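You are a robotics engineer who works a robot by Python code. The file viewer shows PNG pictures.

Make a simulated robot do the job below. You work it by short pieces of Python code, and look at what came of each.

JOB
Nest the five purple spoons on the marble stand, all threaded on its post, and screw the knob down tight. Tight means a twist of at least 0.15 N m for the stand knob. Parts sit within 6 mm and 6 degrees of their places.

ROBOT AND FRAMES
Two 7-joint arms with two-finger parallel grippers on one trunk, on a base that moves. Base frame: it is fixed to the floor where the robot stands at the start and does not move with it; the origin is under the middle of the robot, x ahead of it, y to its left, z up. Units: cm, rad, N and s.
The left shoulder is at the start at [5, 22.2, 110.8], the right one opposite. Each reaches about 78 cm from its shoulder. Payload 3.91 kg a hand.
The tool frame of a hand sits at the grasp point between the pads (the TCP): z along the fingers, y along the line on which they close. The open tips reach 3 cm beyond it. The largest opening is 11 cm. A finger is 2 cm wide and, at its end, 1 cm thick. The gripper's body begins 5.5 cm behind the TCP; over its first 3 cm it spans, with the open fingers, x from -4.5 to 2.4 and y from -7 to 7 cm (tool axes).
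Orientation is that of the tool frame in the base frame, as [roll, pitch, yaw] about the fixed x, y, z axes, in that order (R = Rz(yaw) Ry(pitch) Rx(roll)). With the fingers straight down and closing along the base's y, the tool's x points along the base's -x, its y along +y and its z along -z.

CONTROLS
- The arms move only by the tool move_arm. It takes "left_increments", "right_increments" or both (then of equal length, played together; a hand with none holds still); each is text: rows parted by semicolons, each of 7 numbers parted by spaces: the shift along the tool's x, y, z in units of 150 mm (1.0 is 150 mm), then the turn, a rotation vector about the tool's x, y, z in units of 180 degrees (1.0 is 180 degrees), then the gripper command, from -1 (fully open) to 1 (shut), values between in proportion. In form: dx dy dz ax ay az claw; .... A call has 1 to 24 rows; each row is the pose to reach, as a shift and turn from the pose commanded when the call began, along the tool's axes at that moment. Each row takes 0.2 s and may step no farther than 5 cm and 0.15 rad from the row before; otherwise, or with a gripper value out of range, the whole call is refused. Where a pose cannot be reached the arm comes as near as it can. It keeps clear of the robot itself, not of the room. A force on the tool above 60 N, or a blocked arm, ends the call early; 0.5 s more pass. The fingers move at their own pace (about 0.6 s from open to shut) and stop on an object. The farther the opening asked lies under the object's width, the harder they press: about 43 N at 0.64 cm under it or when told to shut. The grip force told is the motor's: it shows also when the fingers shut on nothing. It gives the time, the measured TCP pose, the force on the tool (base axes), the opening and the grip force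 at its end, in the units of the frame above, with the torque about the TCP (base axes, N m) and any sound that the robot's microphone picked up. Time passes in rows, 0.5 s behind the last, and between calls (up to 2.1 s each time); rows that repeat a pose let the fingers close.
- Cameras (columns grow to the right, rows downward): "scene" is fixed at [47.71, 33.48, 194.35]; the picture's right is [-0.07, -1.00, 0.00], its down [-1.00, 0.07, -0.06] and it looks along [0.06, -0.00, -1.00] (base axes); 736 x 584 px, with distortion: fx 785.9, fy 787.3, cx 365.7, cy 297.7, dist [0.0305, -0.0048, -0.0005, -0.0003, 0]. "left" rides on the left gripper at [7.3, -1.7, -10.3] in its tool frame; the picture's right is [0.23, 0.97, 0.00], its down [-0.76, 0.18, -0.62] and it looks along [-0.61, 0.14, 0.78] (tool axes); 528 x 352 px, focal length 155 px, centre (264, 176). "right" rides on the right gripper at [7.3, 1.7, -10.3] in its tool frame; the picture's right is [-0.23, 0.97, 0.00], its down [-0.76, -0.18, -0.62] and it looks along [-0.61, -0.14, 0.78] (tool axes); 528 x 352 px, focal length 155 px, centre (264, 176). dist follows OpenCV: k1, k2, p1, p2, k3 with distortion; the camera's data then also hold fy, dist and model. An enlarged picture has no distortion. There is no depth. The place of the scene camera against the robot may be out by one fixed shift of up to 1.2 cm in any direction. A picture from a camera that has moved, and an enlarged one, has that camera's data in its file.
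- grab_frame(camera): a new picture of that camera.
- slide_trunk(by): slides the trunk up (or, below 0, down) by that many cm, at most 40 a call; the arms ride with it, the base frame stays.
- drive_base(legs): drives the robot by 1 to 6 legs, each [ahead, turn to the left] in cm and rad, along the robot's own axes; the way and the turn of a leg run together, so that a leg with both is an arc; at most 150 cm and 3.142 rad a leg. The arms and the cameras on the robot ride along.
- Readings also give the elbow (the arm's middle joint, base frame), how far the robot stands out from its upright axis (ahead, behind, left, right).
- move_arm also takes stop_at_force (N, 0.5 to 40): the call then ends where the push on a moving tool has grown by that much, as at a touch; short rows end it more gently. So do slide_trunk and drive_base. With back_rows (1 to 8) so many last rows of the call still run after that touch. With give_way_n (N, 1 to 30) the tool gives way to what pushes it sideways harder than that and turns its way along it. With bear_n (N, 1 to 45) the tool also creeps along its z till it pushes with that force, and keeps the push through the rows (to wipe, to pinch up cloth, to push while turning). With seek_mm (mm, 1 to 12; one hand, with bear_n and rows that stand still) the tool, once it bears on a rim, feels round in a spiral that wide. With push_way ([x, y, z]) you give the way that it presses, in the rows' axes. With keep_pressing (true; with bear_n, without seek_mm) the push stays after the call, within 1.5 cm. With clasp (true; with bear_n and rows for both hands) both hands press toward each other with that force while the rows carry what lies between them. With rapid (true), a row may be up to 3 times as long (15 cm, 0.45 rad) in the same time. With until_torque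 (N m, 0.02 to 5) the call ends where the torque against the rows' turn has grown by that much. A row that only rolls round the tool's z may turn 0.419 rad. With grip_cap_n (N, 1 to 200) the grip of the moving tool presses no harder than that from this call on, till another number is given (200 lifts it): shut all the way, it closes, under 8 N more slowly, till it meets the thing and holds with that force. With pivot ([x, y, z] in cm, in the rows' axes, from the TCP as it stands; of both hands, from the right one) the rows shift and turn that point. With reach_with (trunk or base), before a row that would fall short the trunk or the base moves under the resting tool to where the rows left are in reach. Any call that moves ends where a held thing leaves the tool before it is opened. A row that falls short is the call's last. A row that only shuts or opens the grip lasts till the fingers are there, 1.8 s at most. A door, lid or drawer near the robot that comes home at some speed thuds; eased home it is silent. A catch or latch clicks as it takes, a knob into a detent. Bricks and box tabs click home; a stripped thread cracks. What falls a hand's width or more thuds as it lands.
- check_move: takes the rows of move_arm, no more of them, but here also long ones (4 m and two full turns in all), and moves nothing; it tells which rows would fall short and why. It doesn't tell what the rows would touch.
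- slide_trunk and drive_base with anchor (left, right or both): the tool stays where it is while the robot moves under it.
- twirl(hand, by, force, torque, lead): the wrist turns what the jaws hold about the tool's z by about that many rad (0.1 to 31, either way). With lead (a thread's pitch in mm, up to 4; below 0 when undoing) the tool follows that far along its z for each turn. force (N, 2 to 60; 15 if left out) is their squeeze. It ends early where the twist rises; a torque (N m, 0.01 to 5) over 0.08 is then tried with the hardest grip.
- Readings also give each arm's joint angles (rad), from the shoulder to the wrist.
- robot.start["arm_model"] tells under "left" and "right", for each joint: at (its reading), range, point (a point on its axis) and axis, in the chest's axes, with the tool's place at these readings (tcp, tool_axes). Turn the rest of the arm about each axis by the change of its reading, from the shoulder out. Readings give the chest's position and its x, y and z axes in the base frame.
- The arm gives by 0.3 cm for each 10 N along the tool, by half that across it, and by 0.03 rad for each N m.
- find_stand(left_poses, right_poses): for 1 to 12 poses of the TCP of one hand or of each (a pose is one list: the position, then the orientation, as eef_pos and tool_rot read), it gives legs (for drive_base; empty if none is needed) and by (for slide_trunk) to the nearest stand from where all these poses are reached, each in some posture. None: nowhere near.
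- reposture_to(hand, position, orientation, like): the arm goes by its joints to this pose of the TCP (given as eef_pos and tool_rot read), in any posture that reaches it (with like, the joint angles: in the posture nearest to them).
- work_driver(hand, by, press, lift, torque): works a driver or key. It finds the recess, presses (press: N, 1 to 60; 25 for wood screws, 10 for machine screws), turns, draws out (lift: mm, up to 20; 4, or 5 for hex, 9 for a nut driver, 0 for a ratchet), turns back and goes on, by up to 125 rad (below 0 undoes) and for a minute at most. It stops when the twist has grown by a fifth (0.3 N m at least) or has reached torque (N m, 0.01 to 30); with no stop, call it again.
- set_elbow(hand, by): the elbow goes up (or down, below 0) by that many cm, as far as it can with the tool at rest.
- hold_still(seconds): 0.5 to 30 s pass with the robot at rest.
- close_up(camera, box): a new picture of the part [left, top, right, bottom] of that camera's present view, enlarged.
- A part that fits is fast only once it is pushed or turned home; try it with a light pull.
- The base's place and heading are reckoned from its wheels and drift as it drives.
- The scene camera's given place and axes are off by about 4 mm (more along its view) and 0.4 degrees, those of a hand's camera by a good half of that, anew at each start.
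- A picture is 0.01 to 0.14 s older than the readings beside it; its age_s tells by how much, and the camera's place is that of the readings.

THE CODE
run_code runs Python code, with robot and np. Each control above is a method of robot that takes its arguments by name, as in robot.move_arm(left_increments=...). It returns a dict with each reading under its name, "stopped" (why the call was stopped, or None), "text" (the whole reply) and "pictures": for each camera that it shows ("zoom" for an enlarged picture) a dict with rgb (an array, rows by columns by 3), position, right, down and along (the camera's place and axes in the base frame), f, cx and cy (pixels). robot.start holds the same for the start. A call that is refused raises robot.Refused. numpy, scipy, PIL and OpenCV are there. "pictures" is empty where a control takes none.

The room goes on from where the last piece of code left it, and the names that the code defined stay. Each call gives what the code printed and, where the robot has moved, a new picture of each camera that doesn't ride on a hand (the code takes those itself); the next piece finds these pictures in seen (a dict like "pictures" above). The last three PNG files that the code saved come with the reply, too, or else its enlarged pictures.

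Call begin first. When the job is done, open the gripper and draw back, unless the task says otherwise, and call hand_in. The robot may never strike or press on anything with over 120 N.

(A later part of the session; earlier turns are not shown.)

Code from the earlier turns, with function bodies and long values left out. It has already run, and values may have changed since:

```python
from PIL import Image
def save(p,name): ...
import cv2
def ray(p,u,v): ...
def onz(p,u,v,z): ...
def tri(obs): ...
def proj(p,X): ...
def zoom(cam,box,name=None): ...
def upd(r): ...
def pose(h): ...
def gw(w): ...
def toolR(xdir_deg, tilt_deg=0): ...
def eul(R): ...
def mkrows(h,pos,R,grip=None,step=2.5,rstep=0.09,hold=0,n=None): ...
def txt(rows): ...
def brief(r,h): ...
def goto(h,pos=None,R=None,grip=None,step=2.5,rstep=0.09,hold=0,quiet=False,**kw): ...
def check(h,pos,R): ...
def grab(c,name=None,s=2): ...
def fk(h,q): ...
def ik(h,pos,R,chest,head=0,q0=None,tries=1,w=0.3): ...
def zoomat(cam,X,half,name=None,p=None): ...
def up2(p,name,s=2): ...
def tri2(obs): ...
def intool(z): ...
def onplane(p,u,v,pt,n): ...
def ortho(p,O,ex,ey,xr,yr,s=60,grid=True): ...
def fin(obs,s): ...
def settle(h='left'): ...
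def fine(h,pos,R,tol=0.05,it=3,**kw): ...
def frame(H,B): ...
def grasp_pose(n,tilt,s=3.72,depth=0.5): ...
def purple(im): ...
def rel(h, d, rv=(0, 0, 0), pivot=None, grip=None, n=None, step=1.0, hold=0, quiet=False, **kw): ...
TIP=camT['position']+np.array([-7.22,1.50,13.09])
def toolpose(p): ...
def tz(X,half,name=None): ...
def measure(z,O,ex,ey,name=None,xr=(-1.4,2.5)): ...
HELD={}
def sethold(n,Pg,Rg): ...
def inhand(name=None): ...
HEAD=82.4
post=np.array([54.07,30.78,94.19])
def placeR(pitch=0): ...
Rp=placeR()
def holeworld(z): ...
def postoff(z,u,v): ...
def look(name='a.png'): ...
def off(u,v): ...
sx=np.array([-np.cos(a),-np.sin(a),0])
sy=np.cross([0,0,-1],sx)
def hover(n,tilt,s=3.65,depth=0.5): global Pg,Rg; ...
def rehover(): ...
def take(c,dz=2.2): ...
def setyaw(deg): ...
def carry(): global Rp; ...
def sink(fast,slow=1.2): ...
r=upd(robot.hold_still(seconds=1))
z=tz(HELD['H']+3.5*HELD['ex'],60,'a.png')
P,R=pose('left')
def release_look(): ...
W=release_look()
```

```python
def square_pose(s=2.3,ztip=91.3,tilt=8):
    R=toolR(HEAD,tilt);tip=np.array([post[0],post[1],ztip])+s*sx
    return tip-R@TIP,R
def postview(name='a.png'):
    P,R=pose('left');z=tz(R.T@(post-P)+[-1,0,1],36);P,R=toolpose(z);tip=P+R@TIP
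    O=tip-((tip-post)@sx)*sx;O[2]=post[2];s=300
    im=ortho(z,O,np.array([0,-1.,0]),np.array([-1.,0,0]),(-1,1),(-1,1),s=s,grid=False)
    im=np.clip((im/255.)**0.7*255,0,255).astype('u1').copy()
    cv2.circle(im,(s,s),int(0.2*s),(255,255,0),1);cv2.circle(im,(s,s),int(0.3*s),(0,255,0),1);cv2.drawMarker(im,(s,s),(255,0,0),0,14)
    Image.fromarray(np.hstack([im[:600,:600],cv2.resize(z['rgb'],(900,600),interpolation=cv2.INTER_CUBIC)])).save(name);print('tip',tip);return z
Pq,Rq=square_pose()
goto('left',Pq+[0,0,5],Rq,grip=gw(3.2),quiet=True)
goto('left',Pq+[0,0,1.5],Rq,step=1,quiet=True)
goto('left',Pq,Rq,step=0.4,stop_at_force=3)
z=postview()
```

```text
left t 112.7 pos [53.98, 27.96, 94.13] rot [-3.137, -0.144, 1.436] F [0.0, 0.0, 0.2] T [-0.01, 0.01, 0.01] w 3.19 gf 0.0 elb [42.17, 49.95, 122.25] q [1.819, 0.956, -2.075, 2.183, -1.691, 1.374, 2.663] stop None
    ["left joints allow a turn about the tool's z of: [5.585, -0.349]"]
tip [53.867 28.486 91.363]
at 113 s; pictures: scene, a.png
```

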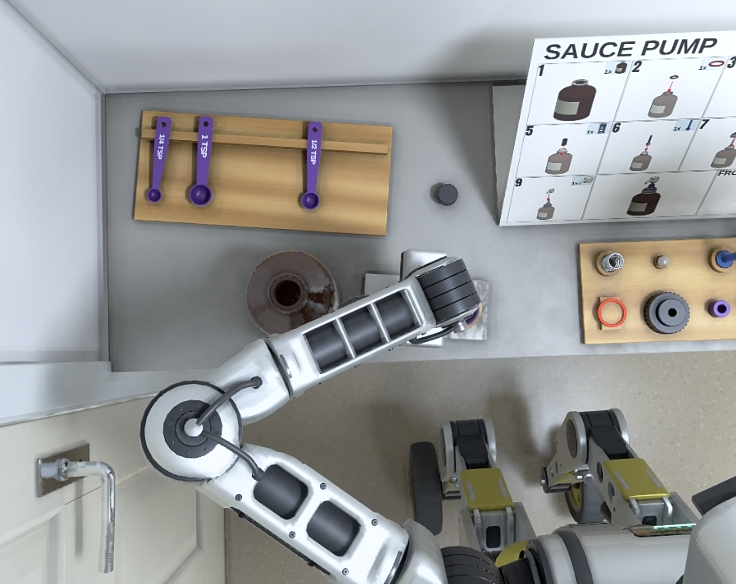

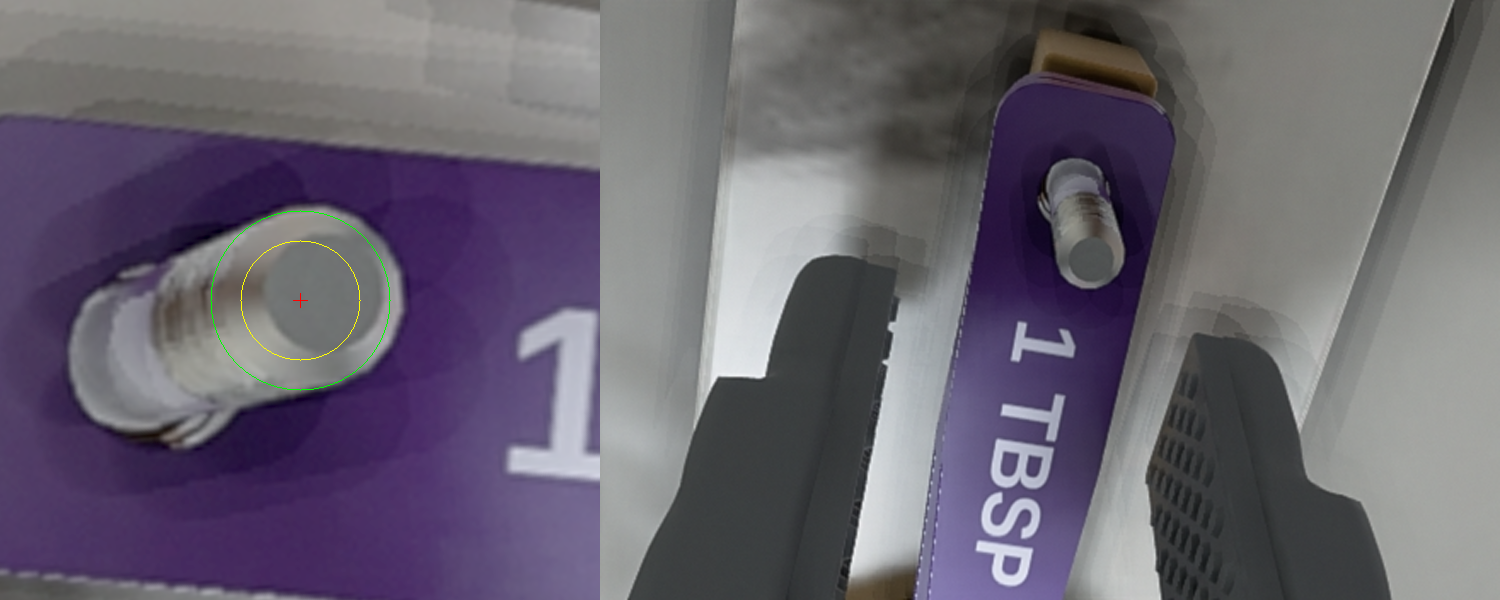

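```python
o=off(325,291);rel('left',(o@sy)*sy,quiet=True)
r=rel('left',[0,0,0],grip=1.0,grip_cap_n=5);r=rel('left',[0,0,0],n=3)
z=postview('b.png')
rel('left',[0,0,0],grip=gw(2.8),quiet=True)
rel('left',[0,0,5],step=1,quiet=True)
def topview(zp,name='a.png'):
    goto('left',[55,22.5,101],toolR(82.4,10),grip=gw(8),quiet=True)
    pp=grab('left');z=zoomat('left',[53.3,26,91.6],62,p=pp)
    Image.fromarray(ortho(z,[post[0],post[1],zp],sx,sy,(-2,13.5),(-4,4),s=65)).save(name);return z
z=topview(92.0)
```

```text
left t 114.4 pos [53.97, 27.95, 94.16] rot [-3.137, -0.144, 1.436] F [0.1, -0.6, -0.6] T [-0.01, 0.0, 0.01] w 1.76 gf 6.7 elb [42.17, 49.95, 122.25] q [1.819, 0.956, -2.073, 2.185, -1.689, 1.374, 2.663] stop None
    ["left joints allow a turn about the tool's z of: [5.585, -0.349]"]
left t 115.1 pos [53.97, 27.95, 94.15] rot [-3.137, -0.144, 1.436] F [-0.9, 0.1, -0.5] T [0.02, -0.01, -0.04] w 1.76 gf 6.8 elb [42.17, 49.95, 122.25] q [1.819, 0.956, -2.073, 2.185, -1.689, 1.374, 2.663] stop None
    ["left joints allow a turn about the tool's z of: [5.585, -0.349]"]
tip [53.864 28.47  91.376]
at 118 s; pictures: scene, b.png, a.png
```

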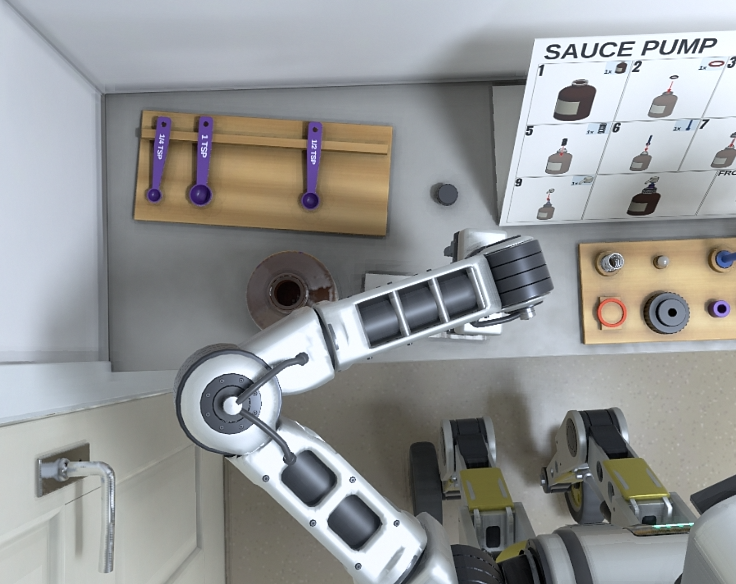

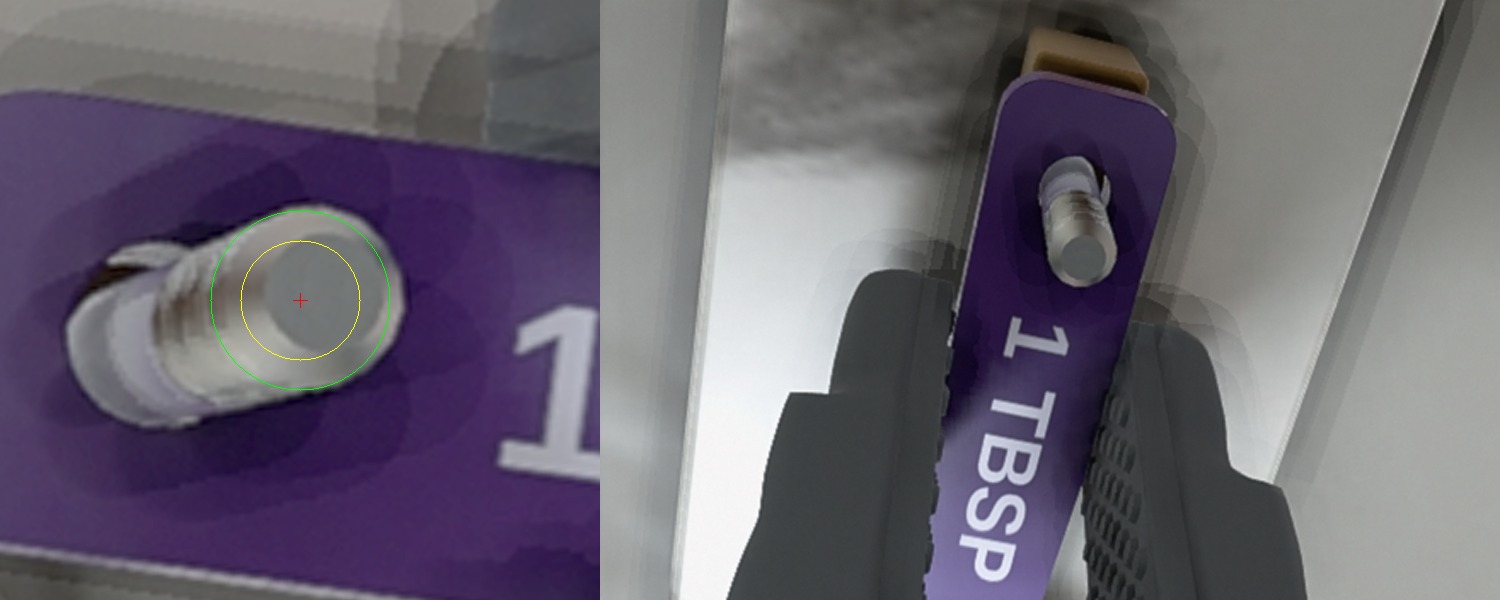

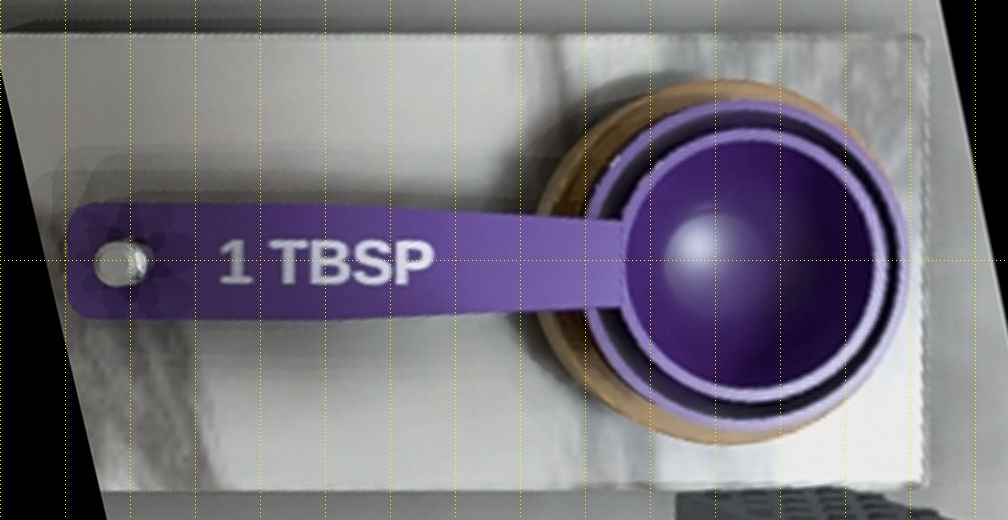

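```python
c=hover('1t',15,s=3.55,depth=0.45)
```

```text
grasp [75.867 53.309 92.621]
left t 128.4 pos [75.74, 53.1, 94.81] rot [-3.14, -0.267, -0.139] F [-0.9, -0.4, 0.7] T [-0.01, 0.02, -0.03] w 3.47 gf 0.0 elb [42.89, 49.9, 118.03] q [1.562, 0.963, -1.806, 0.901, -1.365, 1.117, -0.222] stop None
    ["left joints allow a turn about the tool's z of: [2.793, -3.316]"]
hole off -0.197 0.090 dia 0.685 width 1.831 yaw 0.07
corr [0.208 0.062 0.01 ]
at 128 s; pictures: scene, a.png, b.png
```

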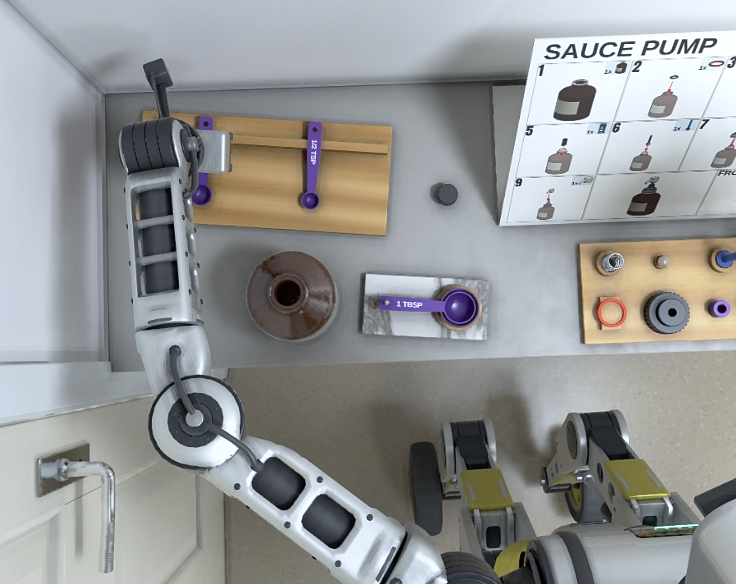

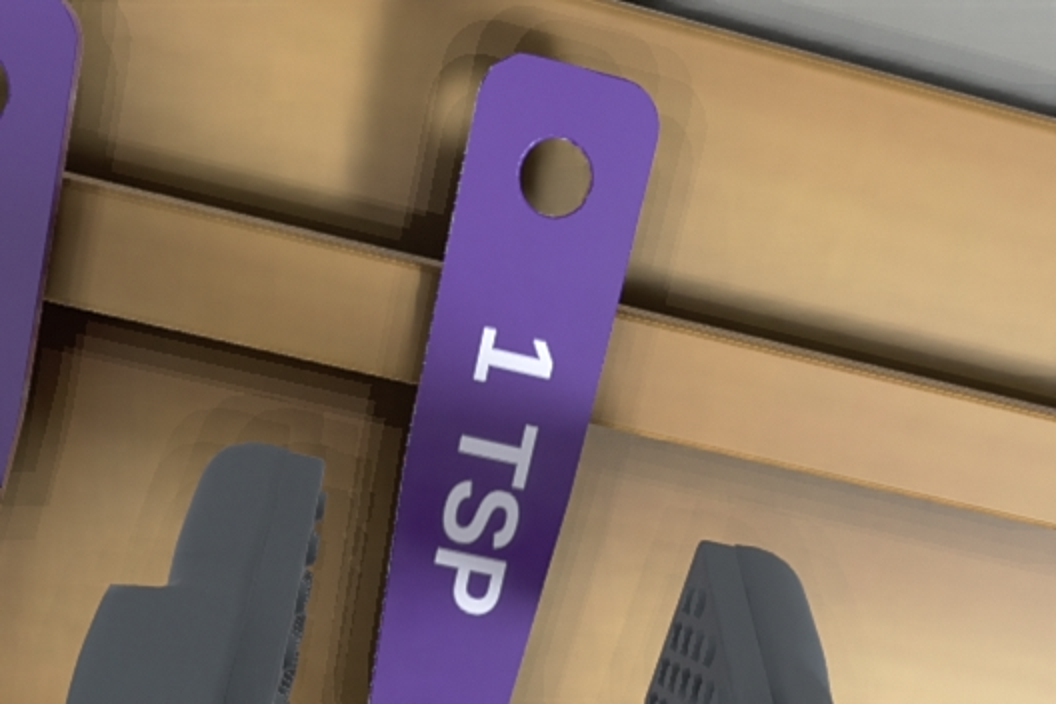

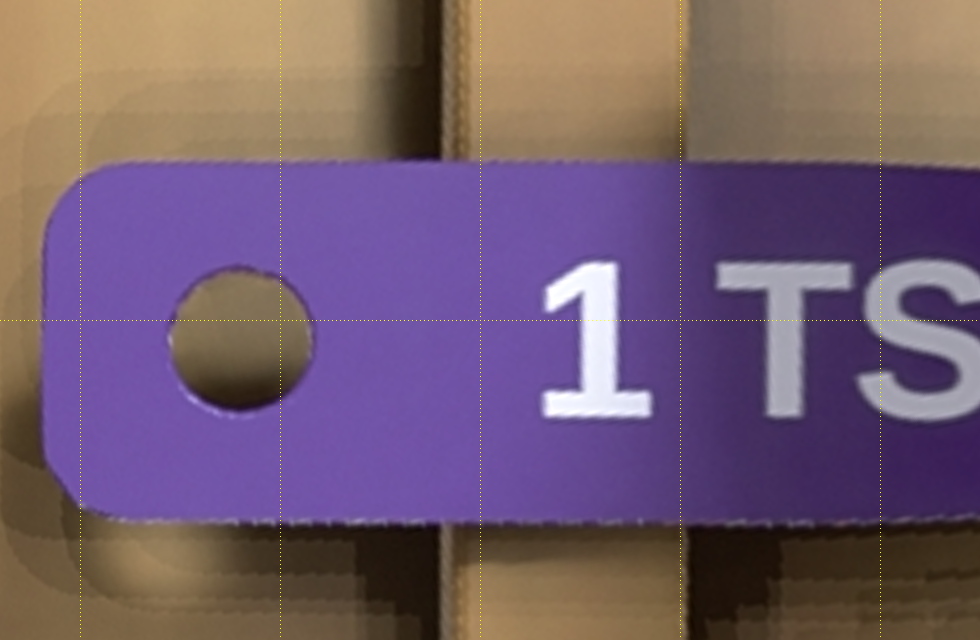

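```python
take(c,2.15)
```

```text
left t 130.7 pos [75.96, 53.33, 92.61] rot [-3.137, -0.267, -0.138] F [-0.9, -0.3, 0.1] T [0.0, -0.01, 0.02] w 3.47 gf 0.1 elb [43.26, 49.59, 117.21] q [1.508, 0.935, -1.798, 0.853, -1.351, 1.079, -0.248] stop None
    ["left joints allow a turn about the tool's z of: [2.793, -3.316]"]
left t 131.6 pos [75.96, 53.32, 92.6] rot [-3.137, -0.267, -0.139] F [-0.4, 0.7, 0.5] T [0.0, 0.01, 0.02] w 1.69 gf 21.4 elb [43.26, 49.59, 117.21] q [1.508, 0.935, -1.798, 0.853, -1.349, 1.079, -0.248] stop None
    ["left joints allow a turn about the tool's z of: [2.793, -3.316]"]
left t 133.5 pos [75.88, 53.24, 96.7] rot [-3.138, -0.264, -0.139] F [0.4, -0.2, -0.6] T [0.01, -0.02, -0.01] w 1.7 gf 25.2 elb [42.53, 49.94, 119.59] q [1.609, 0.958, -1.831, 0.897, -1.353, 1.147, -0.225] stop None
    ["left joints allow a turn about the tool's z of: [2.793, -3.316]"]
hole off 0.031 -0.020 dia 0.698 width 1.785 yaw 0.06
{'H': array([ 3.662, -0.18 ,  3.2  ]), 'ex': array([-0.976,  0.   , -0.217]), 'ey': array([ 0., -1., -0.])}
at 133 s; pictures: scene, a.png, b.png, c.png
```

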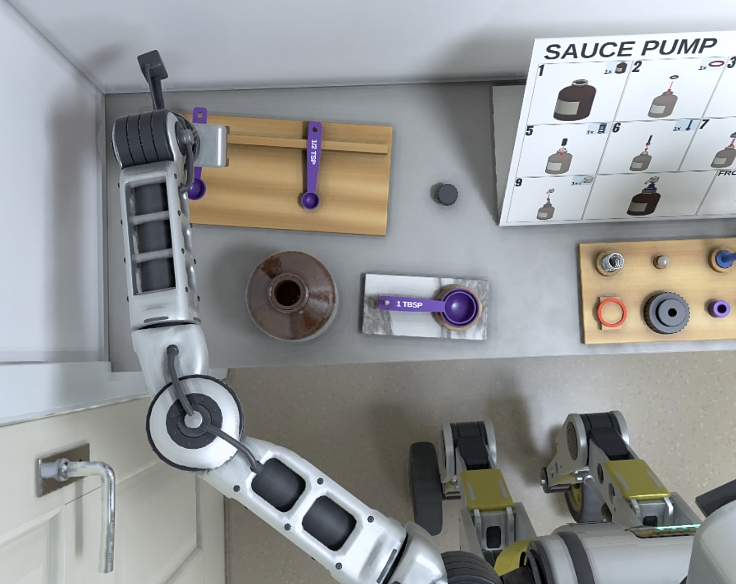

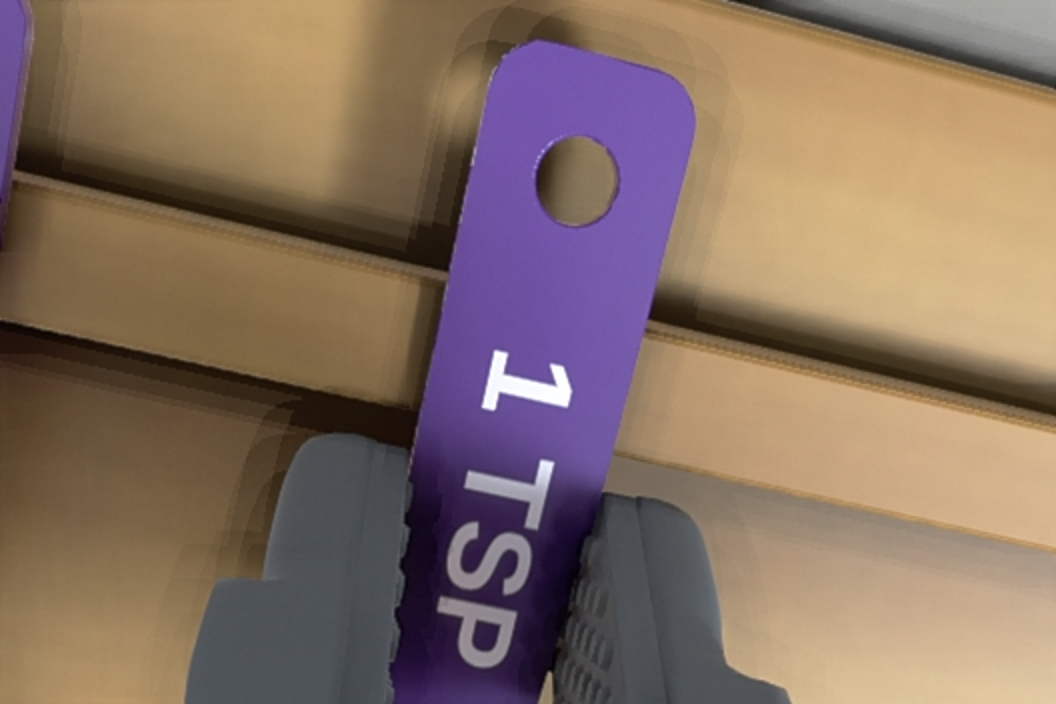

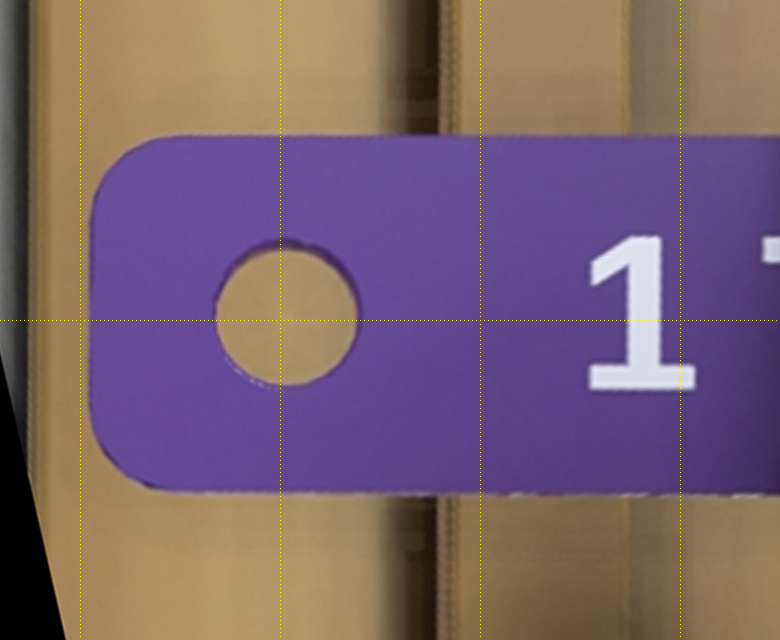

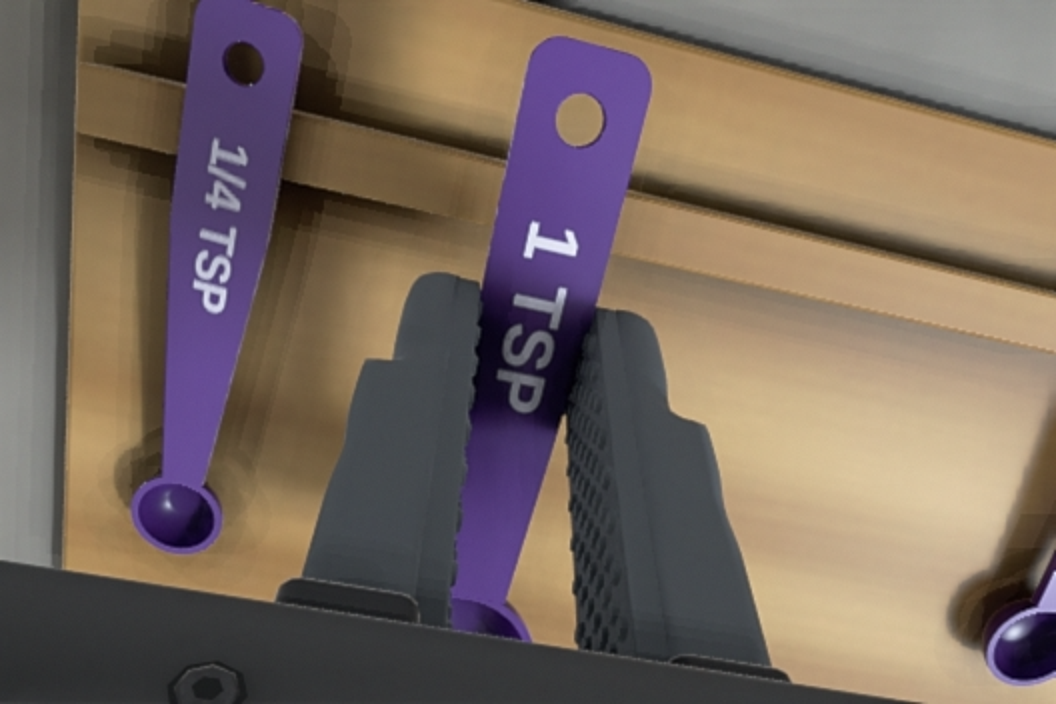

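```python
def carry():
    global Rp
    Rp=placeR();P,R=pose('left')
    goto('left',[P[0]-2,min(P[1],52),106],R,step=2,quiet=True)
    goto('left',[66,28,106],R,step=2.5,quiet=True)
    goto('left',[55,26,104],Rp,rstep=0.1,quiet=True)
    goto('left',post+[0,0,2.5]-Rp@HELD['H'],Rp,step=1.5,quiet=True)
    goto('left',post+[0,0,0.65]-Rp@HELD['H'],Rp,step=0.5,hold=1)
    return look()
z=carry()
```

```text
left t 143.5 pos [53.67, 26.63, 97.15] rot [3.139, -0.218, 1.435] F [-0.4, -0.6, 0.4] T [-0.01, 0.0, 0.01] w 1.7 gf 25.2 elb [43.84, 48.67, 123.33] q [1.82, 0.892, -1.988, 2.211, -1.667, 1.501, 2.747] stop None
    ["left joints allow a turn about the tool's z of: [5.76, -0.175]"]
hole [54.007 30.797 94.869] above post 0.68
at 144 s; pictures: scene, a.png
```

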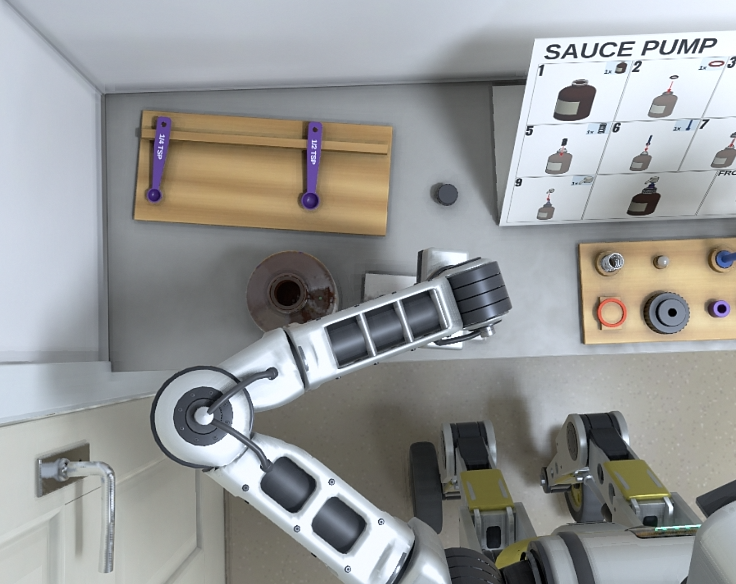

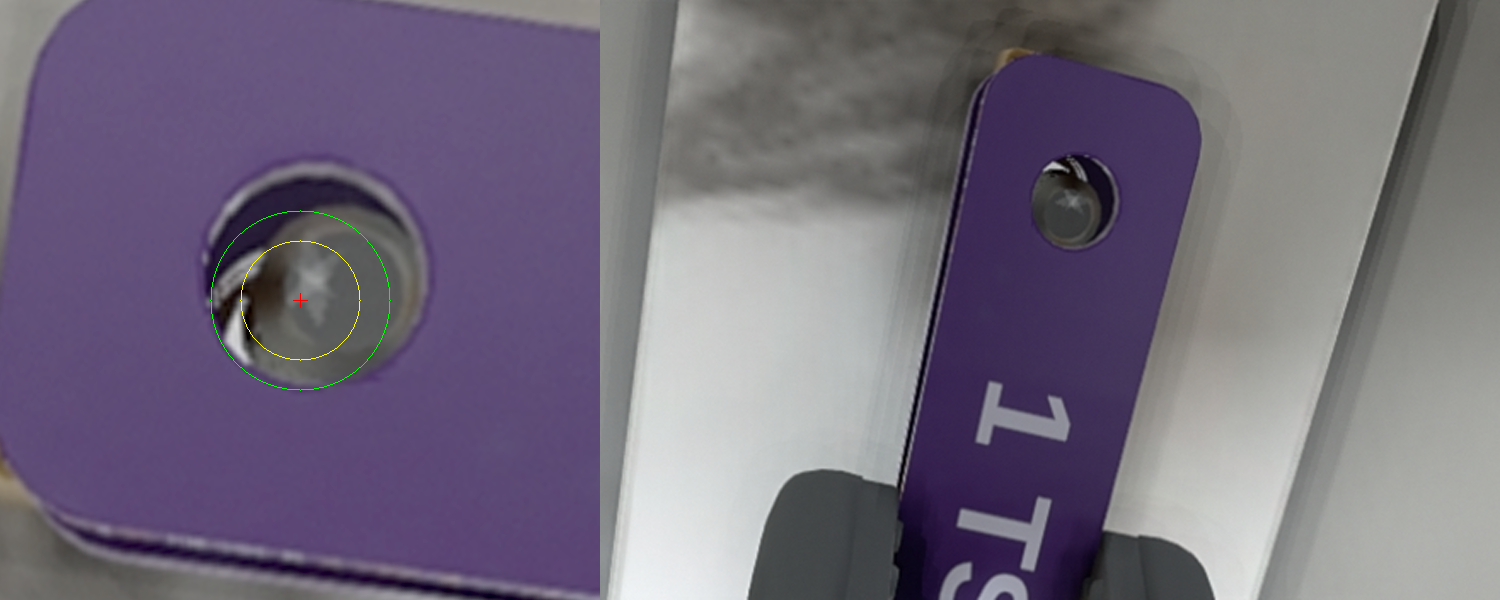

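```python
r=rel('left',off(336,293)+[0,0,-0.2],hold=1,quiet=True)
z=look('a.png')
```

```text
hole [54.091 30.596 94.637] above post 0.45
at 144 s; pictures: scene, a.png
```

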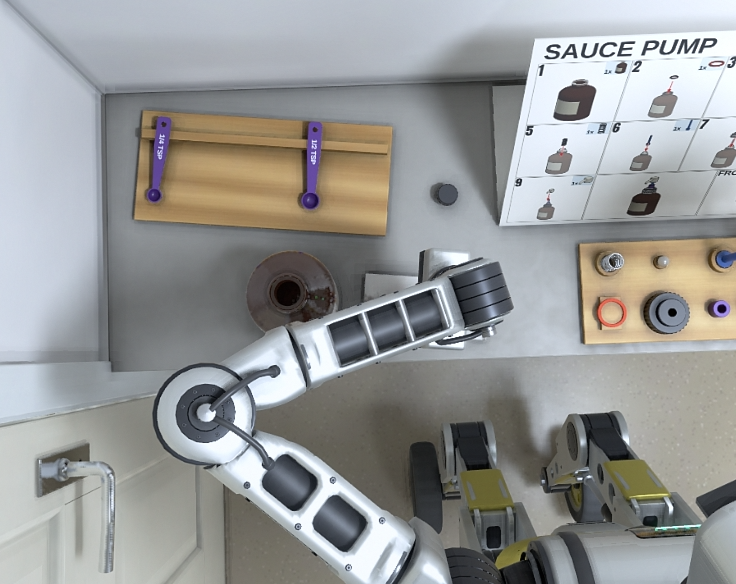

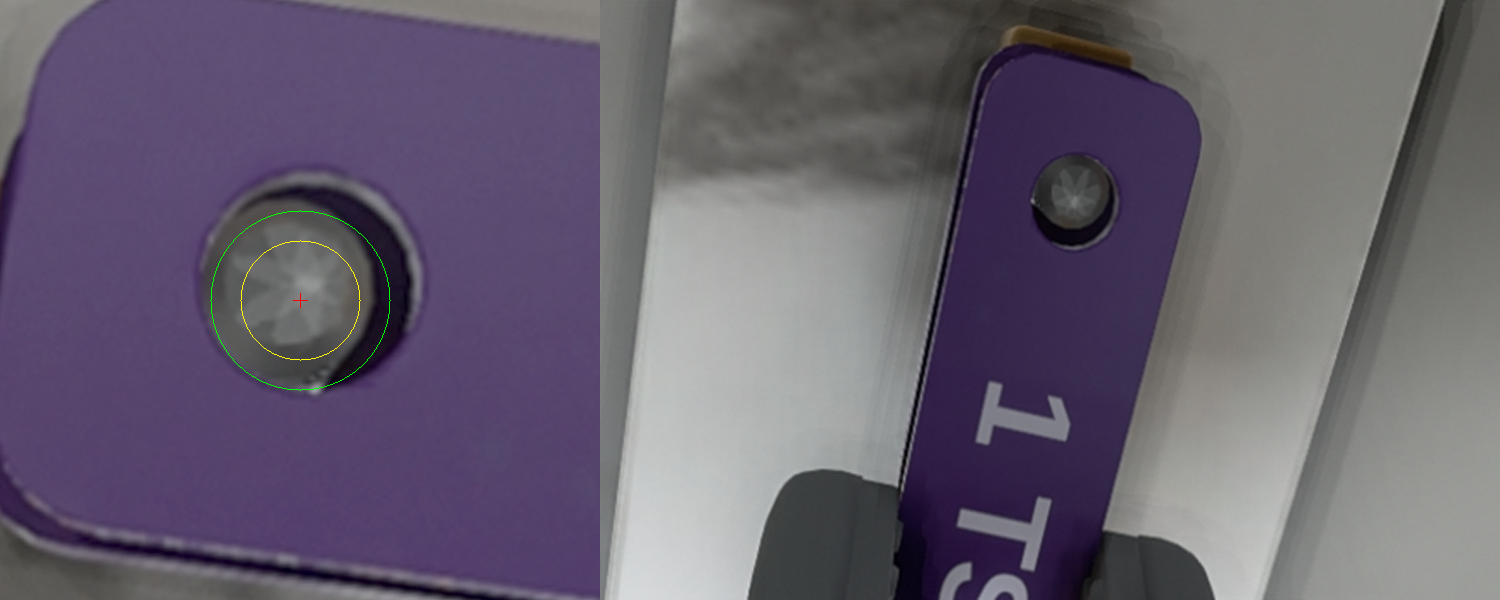

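```python
r=rel('left',off(288,292),quiet=True)
sink(1.3)
z=look('b.png')
```

```text
left t 146.1 pos [53.66, 26.33, 95.75] rot [3.139, -0.218, 1.435] F [1.0, 0.2, 0.1] T [0.04, 0.03, 0.03] w 1.7 gf 26.2 elb [43.95, 48.24, 122.68] q [1.784, 0.88, -2.002, 2.204, -1.705, 1.478, 2.763] stop None
    ["left joints allow a turn about the tool's z of: [5.76, -0.175]"]
left t 149.4 pos [53.7, 26.53, 94.93] rot [3.139, -0.218, 1.435] F [0.5, -0.3, -0.4] T [-0.01, 0.02, 0.01] w 1.71 gf 25.8 elb [44.32, 48.34, 122.27] q [1.763, 0.874, -2.011, 2.196, -1.728, 1.464, 2.765] stop stopped in row 14 (left hand): the force on the tool changed by as much as was asked; the commanded pose now lies on the row's line, as far along as the tool got
    ["left joints allow a turn about the tool's z of: [5.76, -0.175]", "stopped in row 14 (left hand): the force on the tool changed by as much as was asked; the commanded pose now lies on the row's line, as far along as the tool got"]
hole [54.178 30.637 92.569] [54.107 30.781 92.598]
hole [54.178 30.637 92.569] above post -1.62
at 149 s; pictures: scene, a.png, b.png
```

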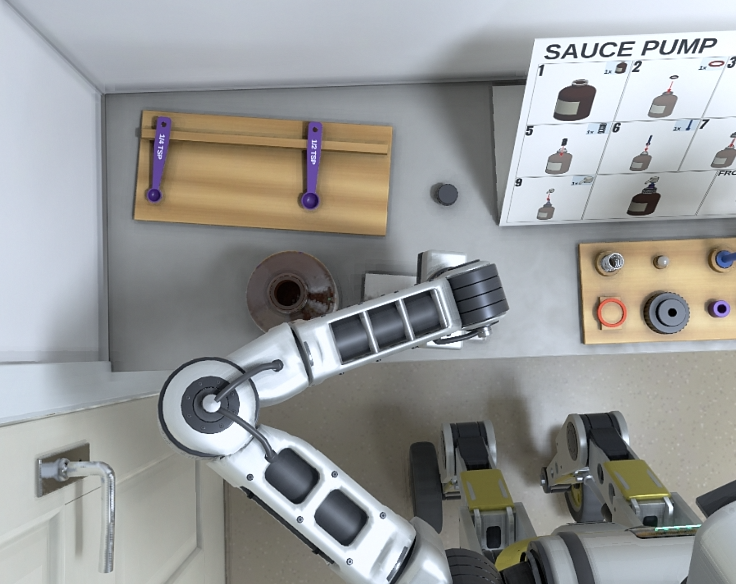

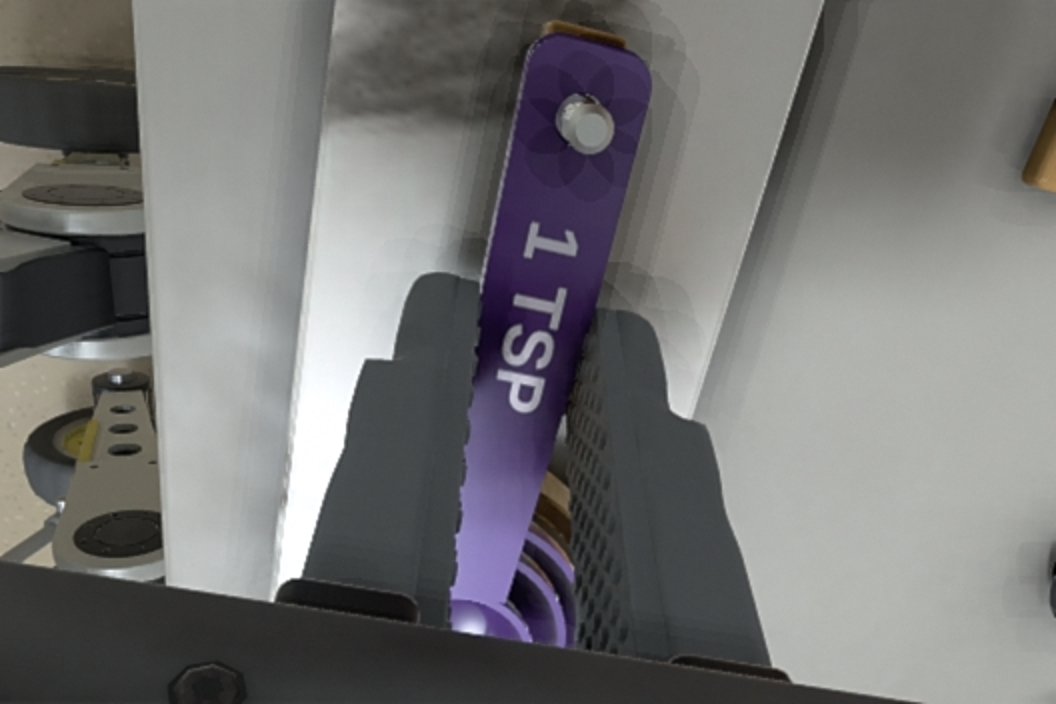

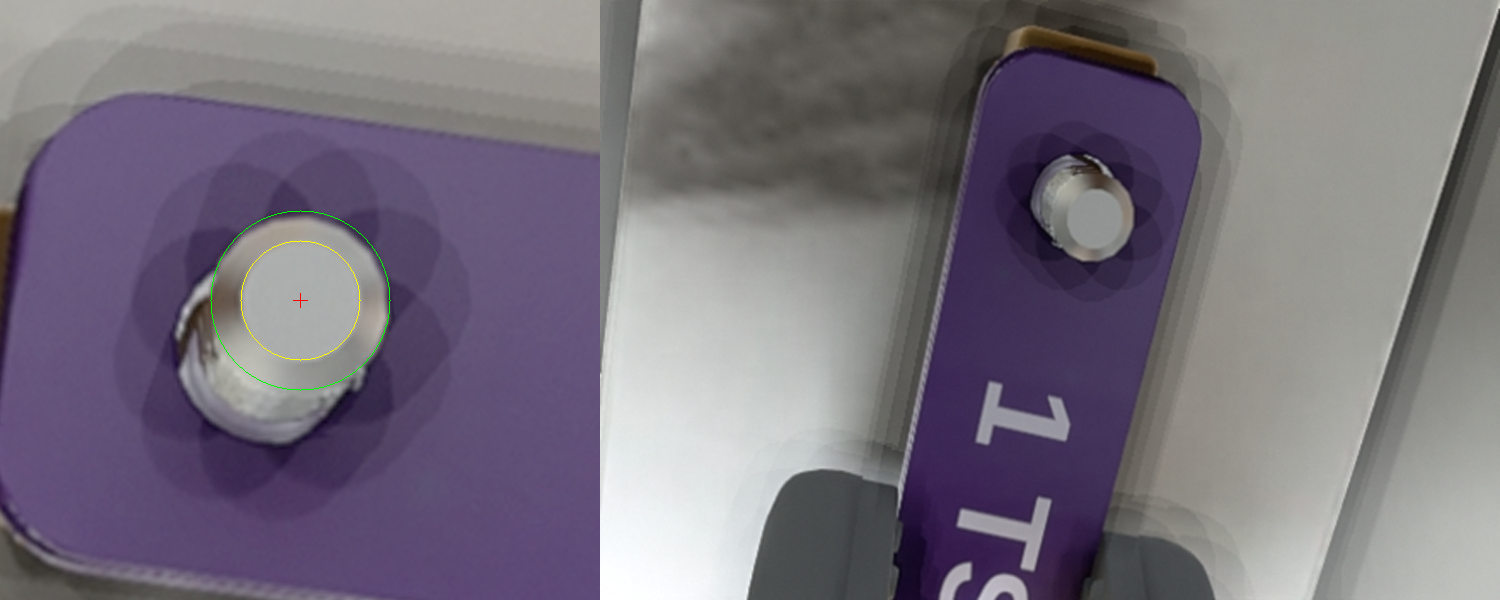

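```python
rel('left',[0,0,0],grip=gw(2.6),quiet=True)
rel('left',[0,0,5],step=1)
z=topview(92.3)
```

```text
left t 151.5 pos [53.76, 26.3, 100.06] rot [3.139, -0.218, 1.441] F [-0.2, 0.5, 0.5] T [0.01, 0.01, 0.0] w 2.6 gf 0.0 elb [43.32, 49.03, 124.38] q [1.861, 0.899, -1.923, 2.215, -1.59, 1.564, 2.738] stop None
    ["left joints allow a turn about the tool's z of: [5.585, -0.175]"]
at 152 s; pictures: scene, a.png
```

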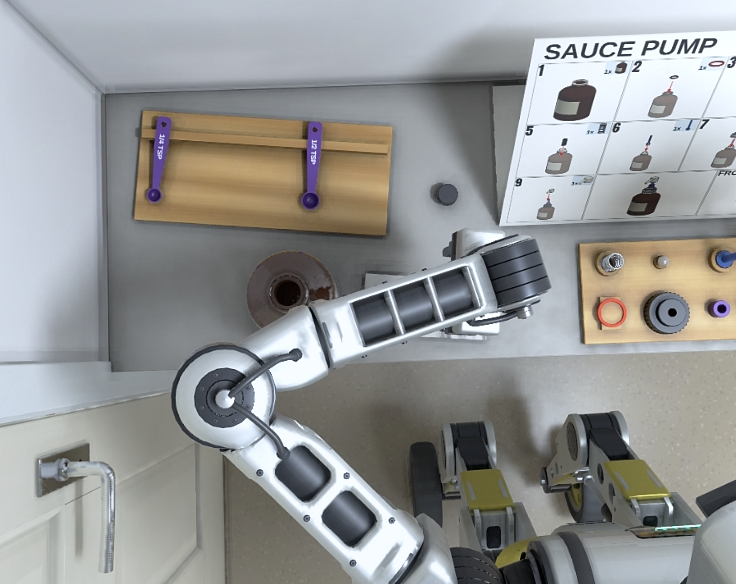

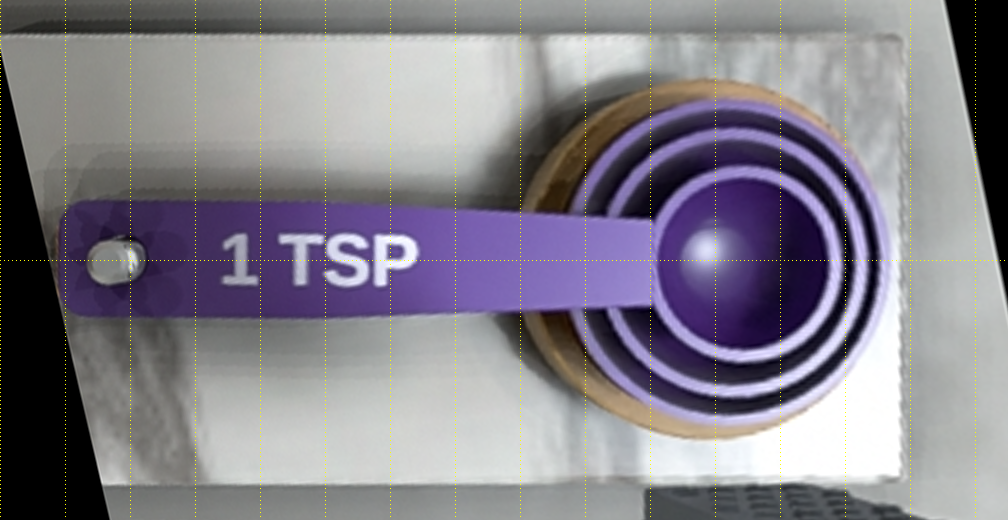

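```python
c=hover('half',16,s=3.65,depth=0.45)
```

```text
grasp [73.874 38.854 92.485]
left t 161.0 pos [73.71, 38.7, 94.62] rot [3.134, -0.274, -0.144] F [-0.2, -0.1, -0.1] T [-0.01, 0.0, 0.02] w 3.36 gf 0.0 elb [42.59, 49.92, 119.4] q [1.59, 0.963, -1.827, 1.414, -1.607, 1.073, 0.339] stop None
    ["left joints allow a turn about the tool's z of: [3.316, -2.618]"]
hole off -0.133 0.126 dia 0.680 width 1.846 yaw -0.24
corr [0.15  0.105 0.007]
at 161 s; pictures: scene, a.png, b.png
```

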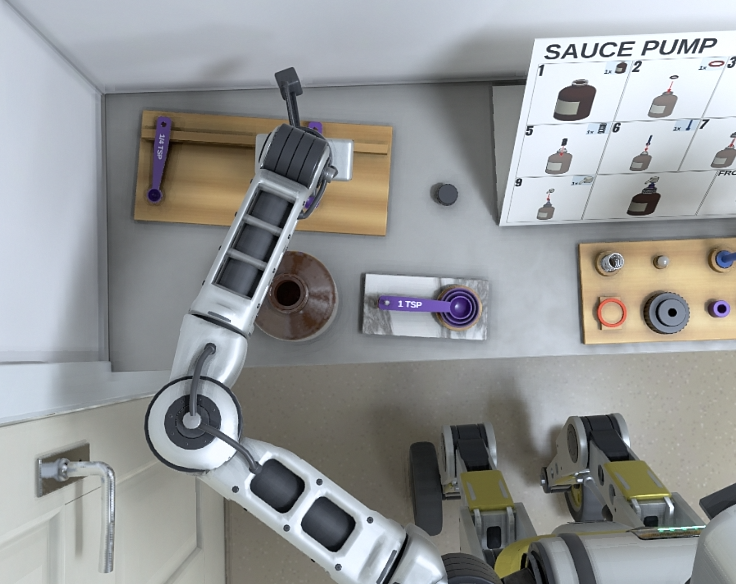

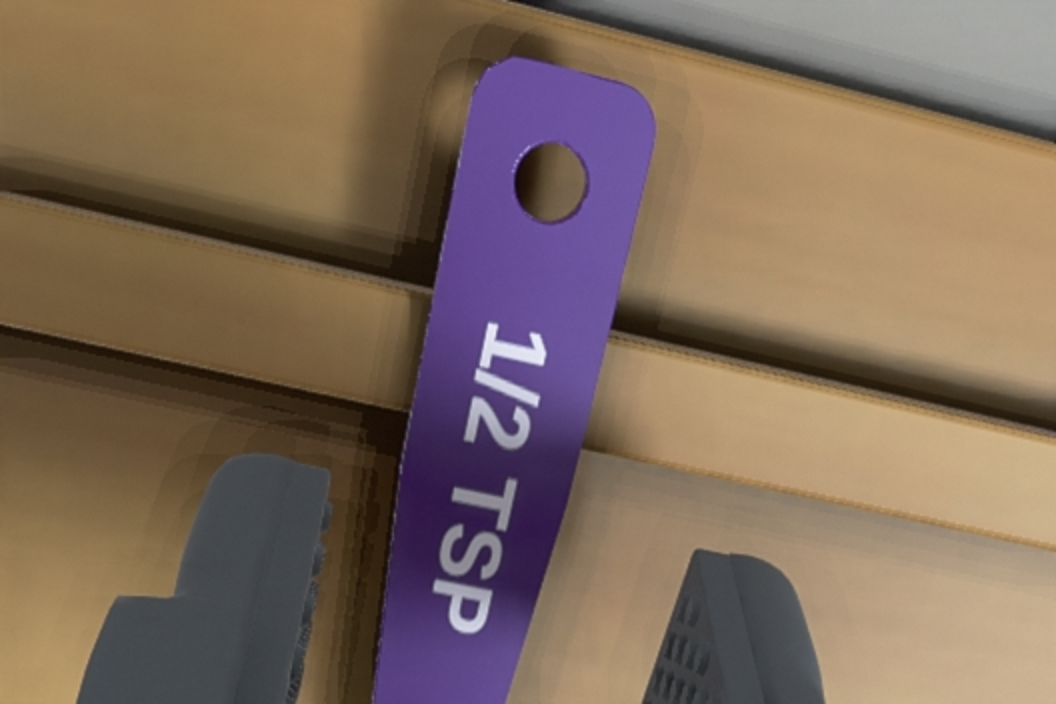

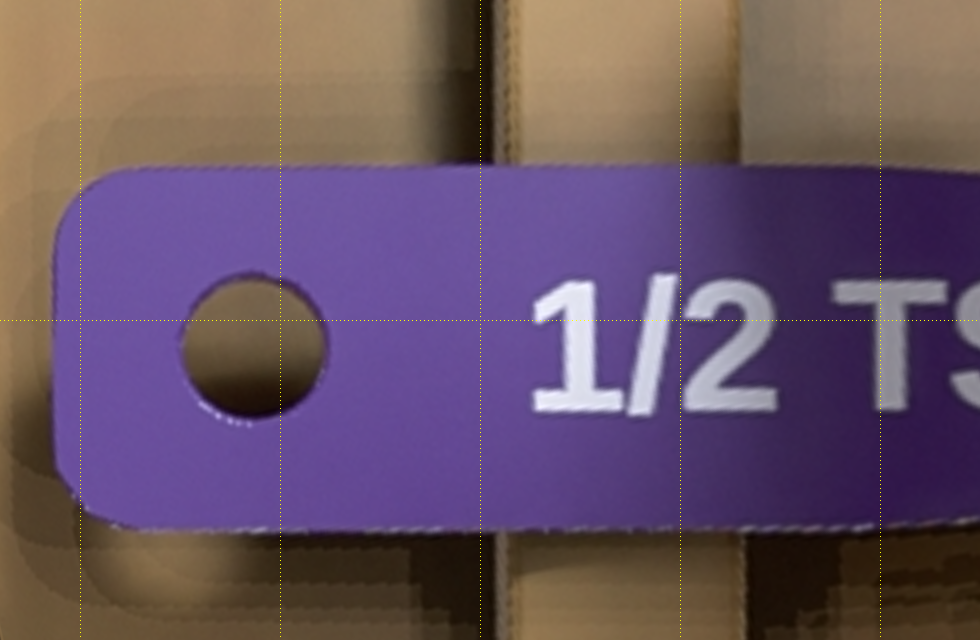

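```python
take(c,2.1)
```

```text
left t 163.2 pos [73.91, 38.9, 92.68] rot [3.134, -0.274, -0.144] F [0.4, 0.1, 0.6] T [-0.01, -0.01, -0.01] w 3.36 gf 0.1 elb [42.96, 49.71, 118.47] q [1.545, 0.948, -1.833, 1.382, -1.618, 1.028, 0.332] stop None
    ["left joints allow a turn about the tool's z of: [3.316, -2.618]"]
left t 164.2 pos [73.91, 38.89, 92.67] rot [3.134, -0.274, -0.144] F [-0.3, -0.4, 0.1] T [0.0, -0.01, 0.01] w 1.69 gf 23.2 elb [42.96, 49.71, 118.47] q [1.545, 0.948, -1.833, 1.382, -1.618, 1.028, 0.332] stop None
    ["left joints allow a turn about the tool's z of: [3.316, -2.618]"]
left t 165.8 pos [73.96, 38.92, 96.49] rot [3.134, -0.274, -0.144] F [0.4, 1.0, -0.4] T [0.03, -0.05, -0.01] w 1.69 gf 22.7 elb [42.42, 50.02, 120.03] q [1.614, 0.969, -1.801, 1.412, -1.599, 1.121, 0.328] stop None
    ["left joints allow a turn about the tool's z of: [3.316, -2.618]"]
hole off 0.020 -0.017 dia 0.699 width 1.808 yaw -0.15
{'H': array([ 3.778, -0.183,  3.223]), 'ex': array([-0.976,  0.   , -0.216]), 'ey': array([ 0., -1.,  0.])}
at 166 s; pictures: scene, a.png, b.png, c.png
```

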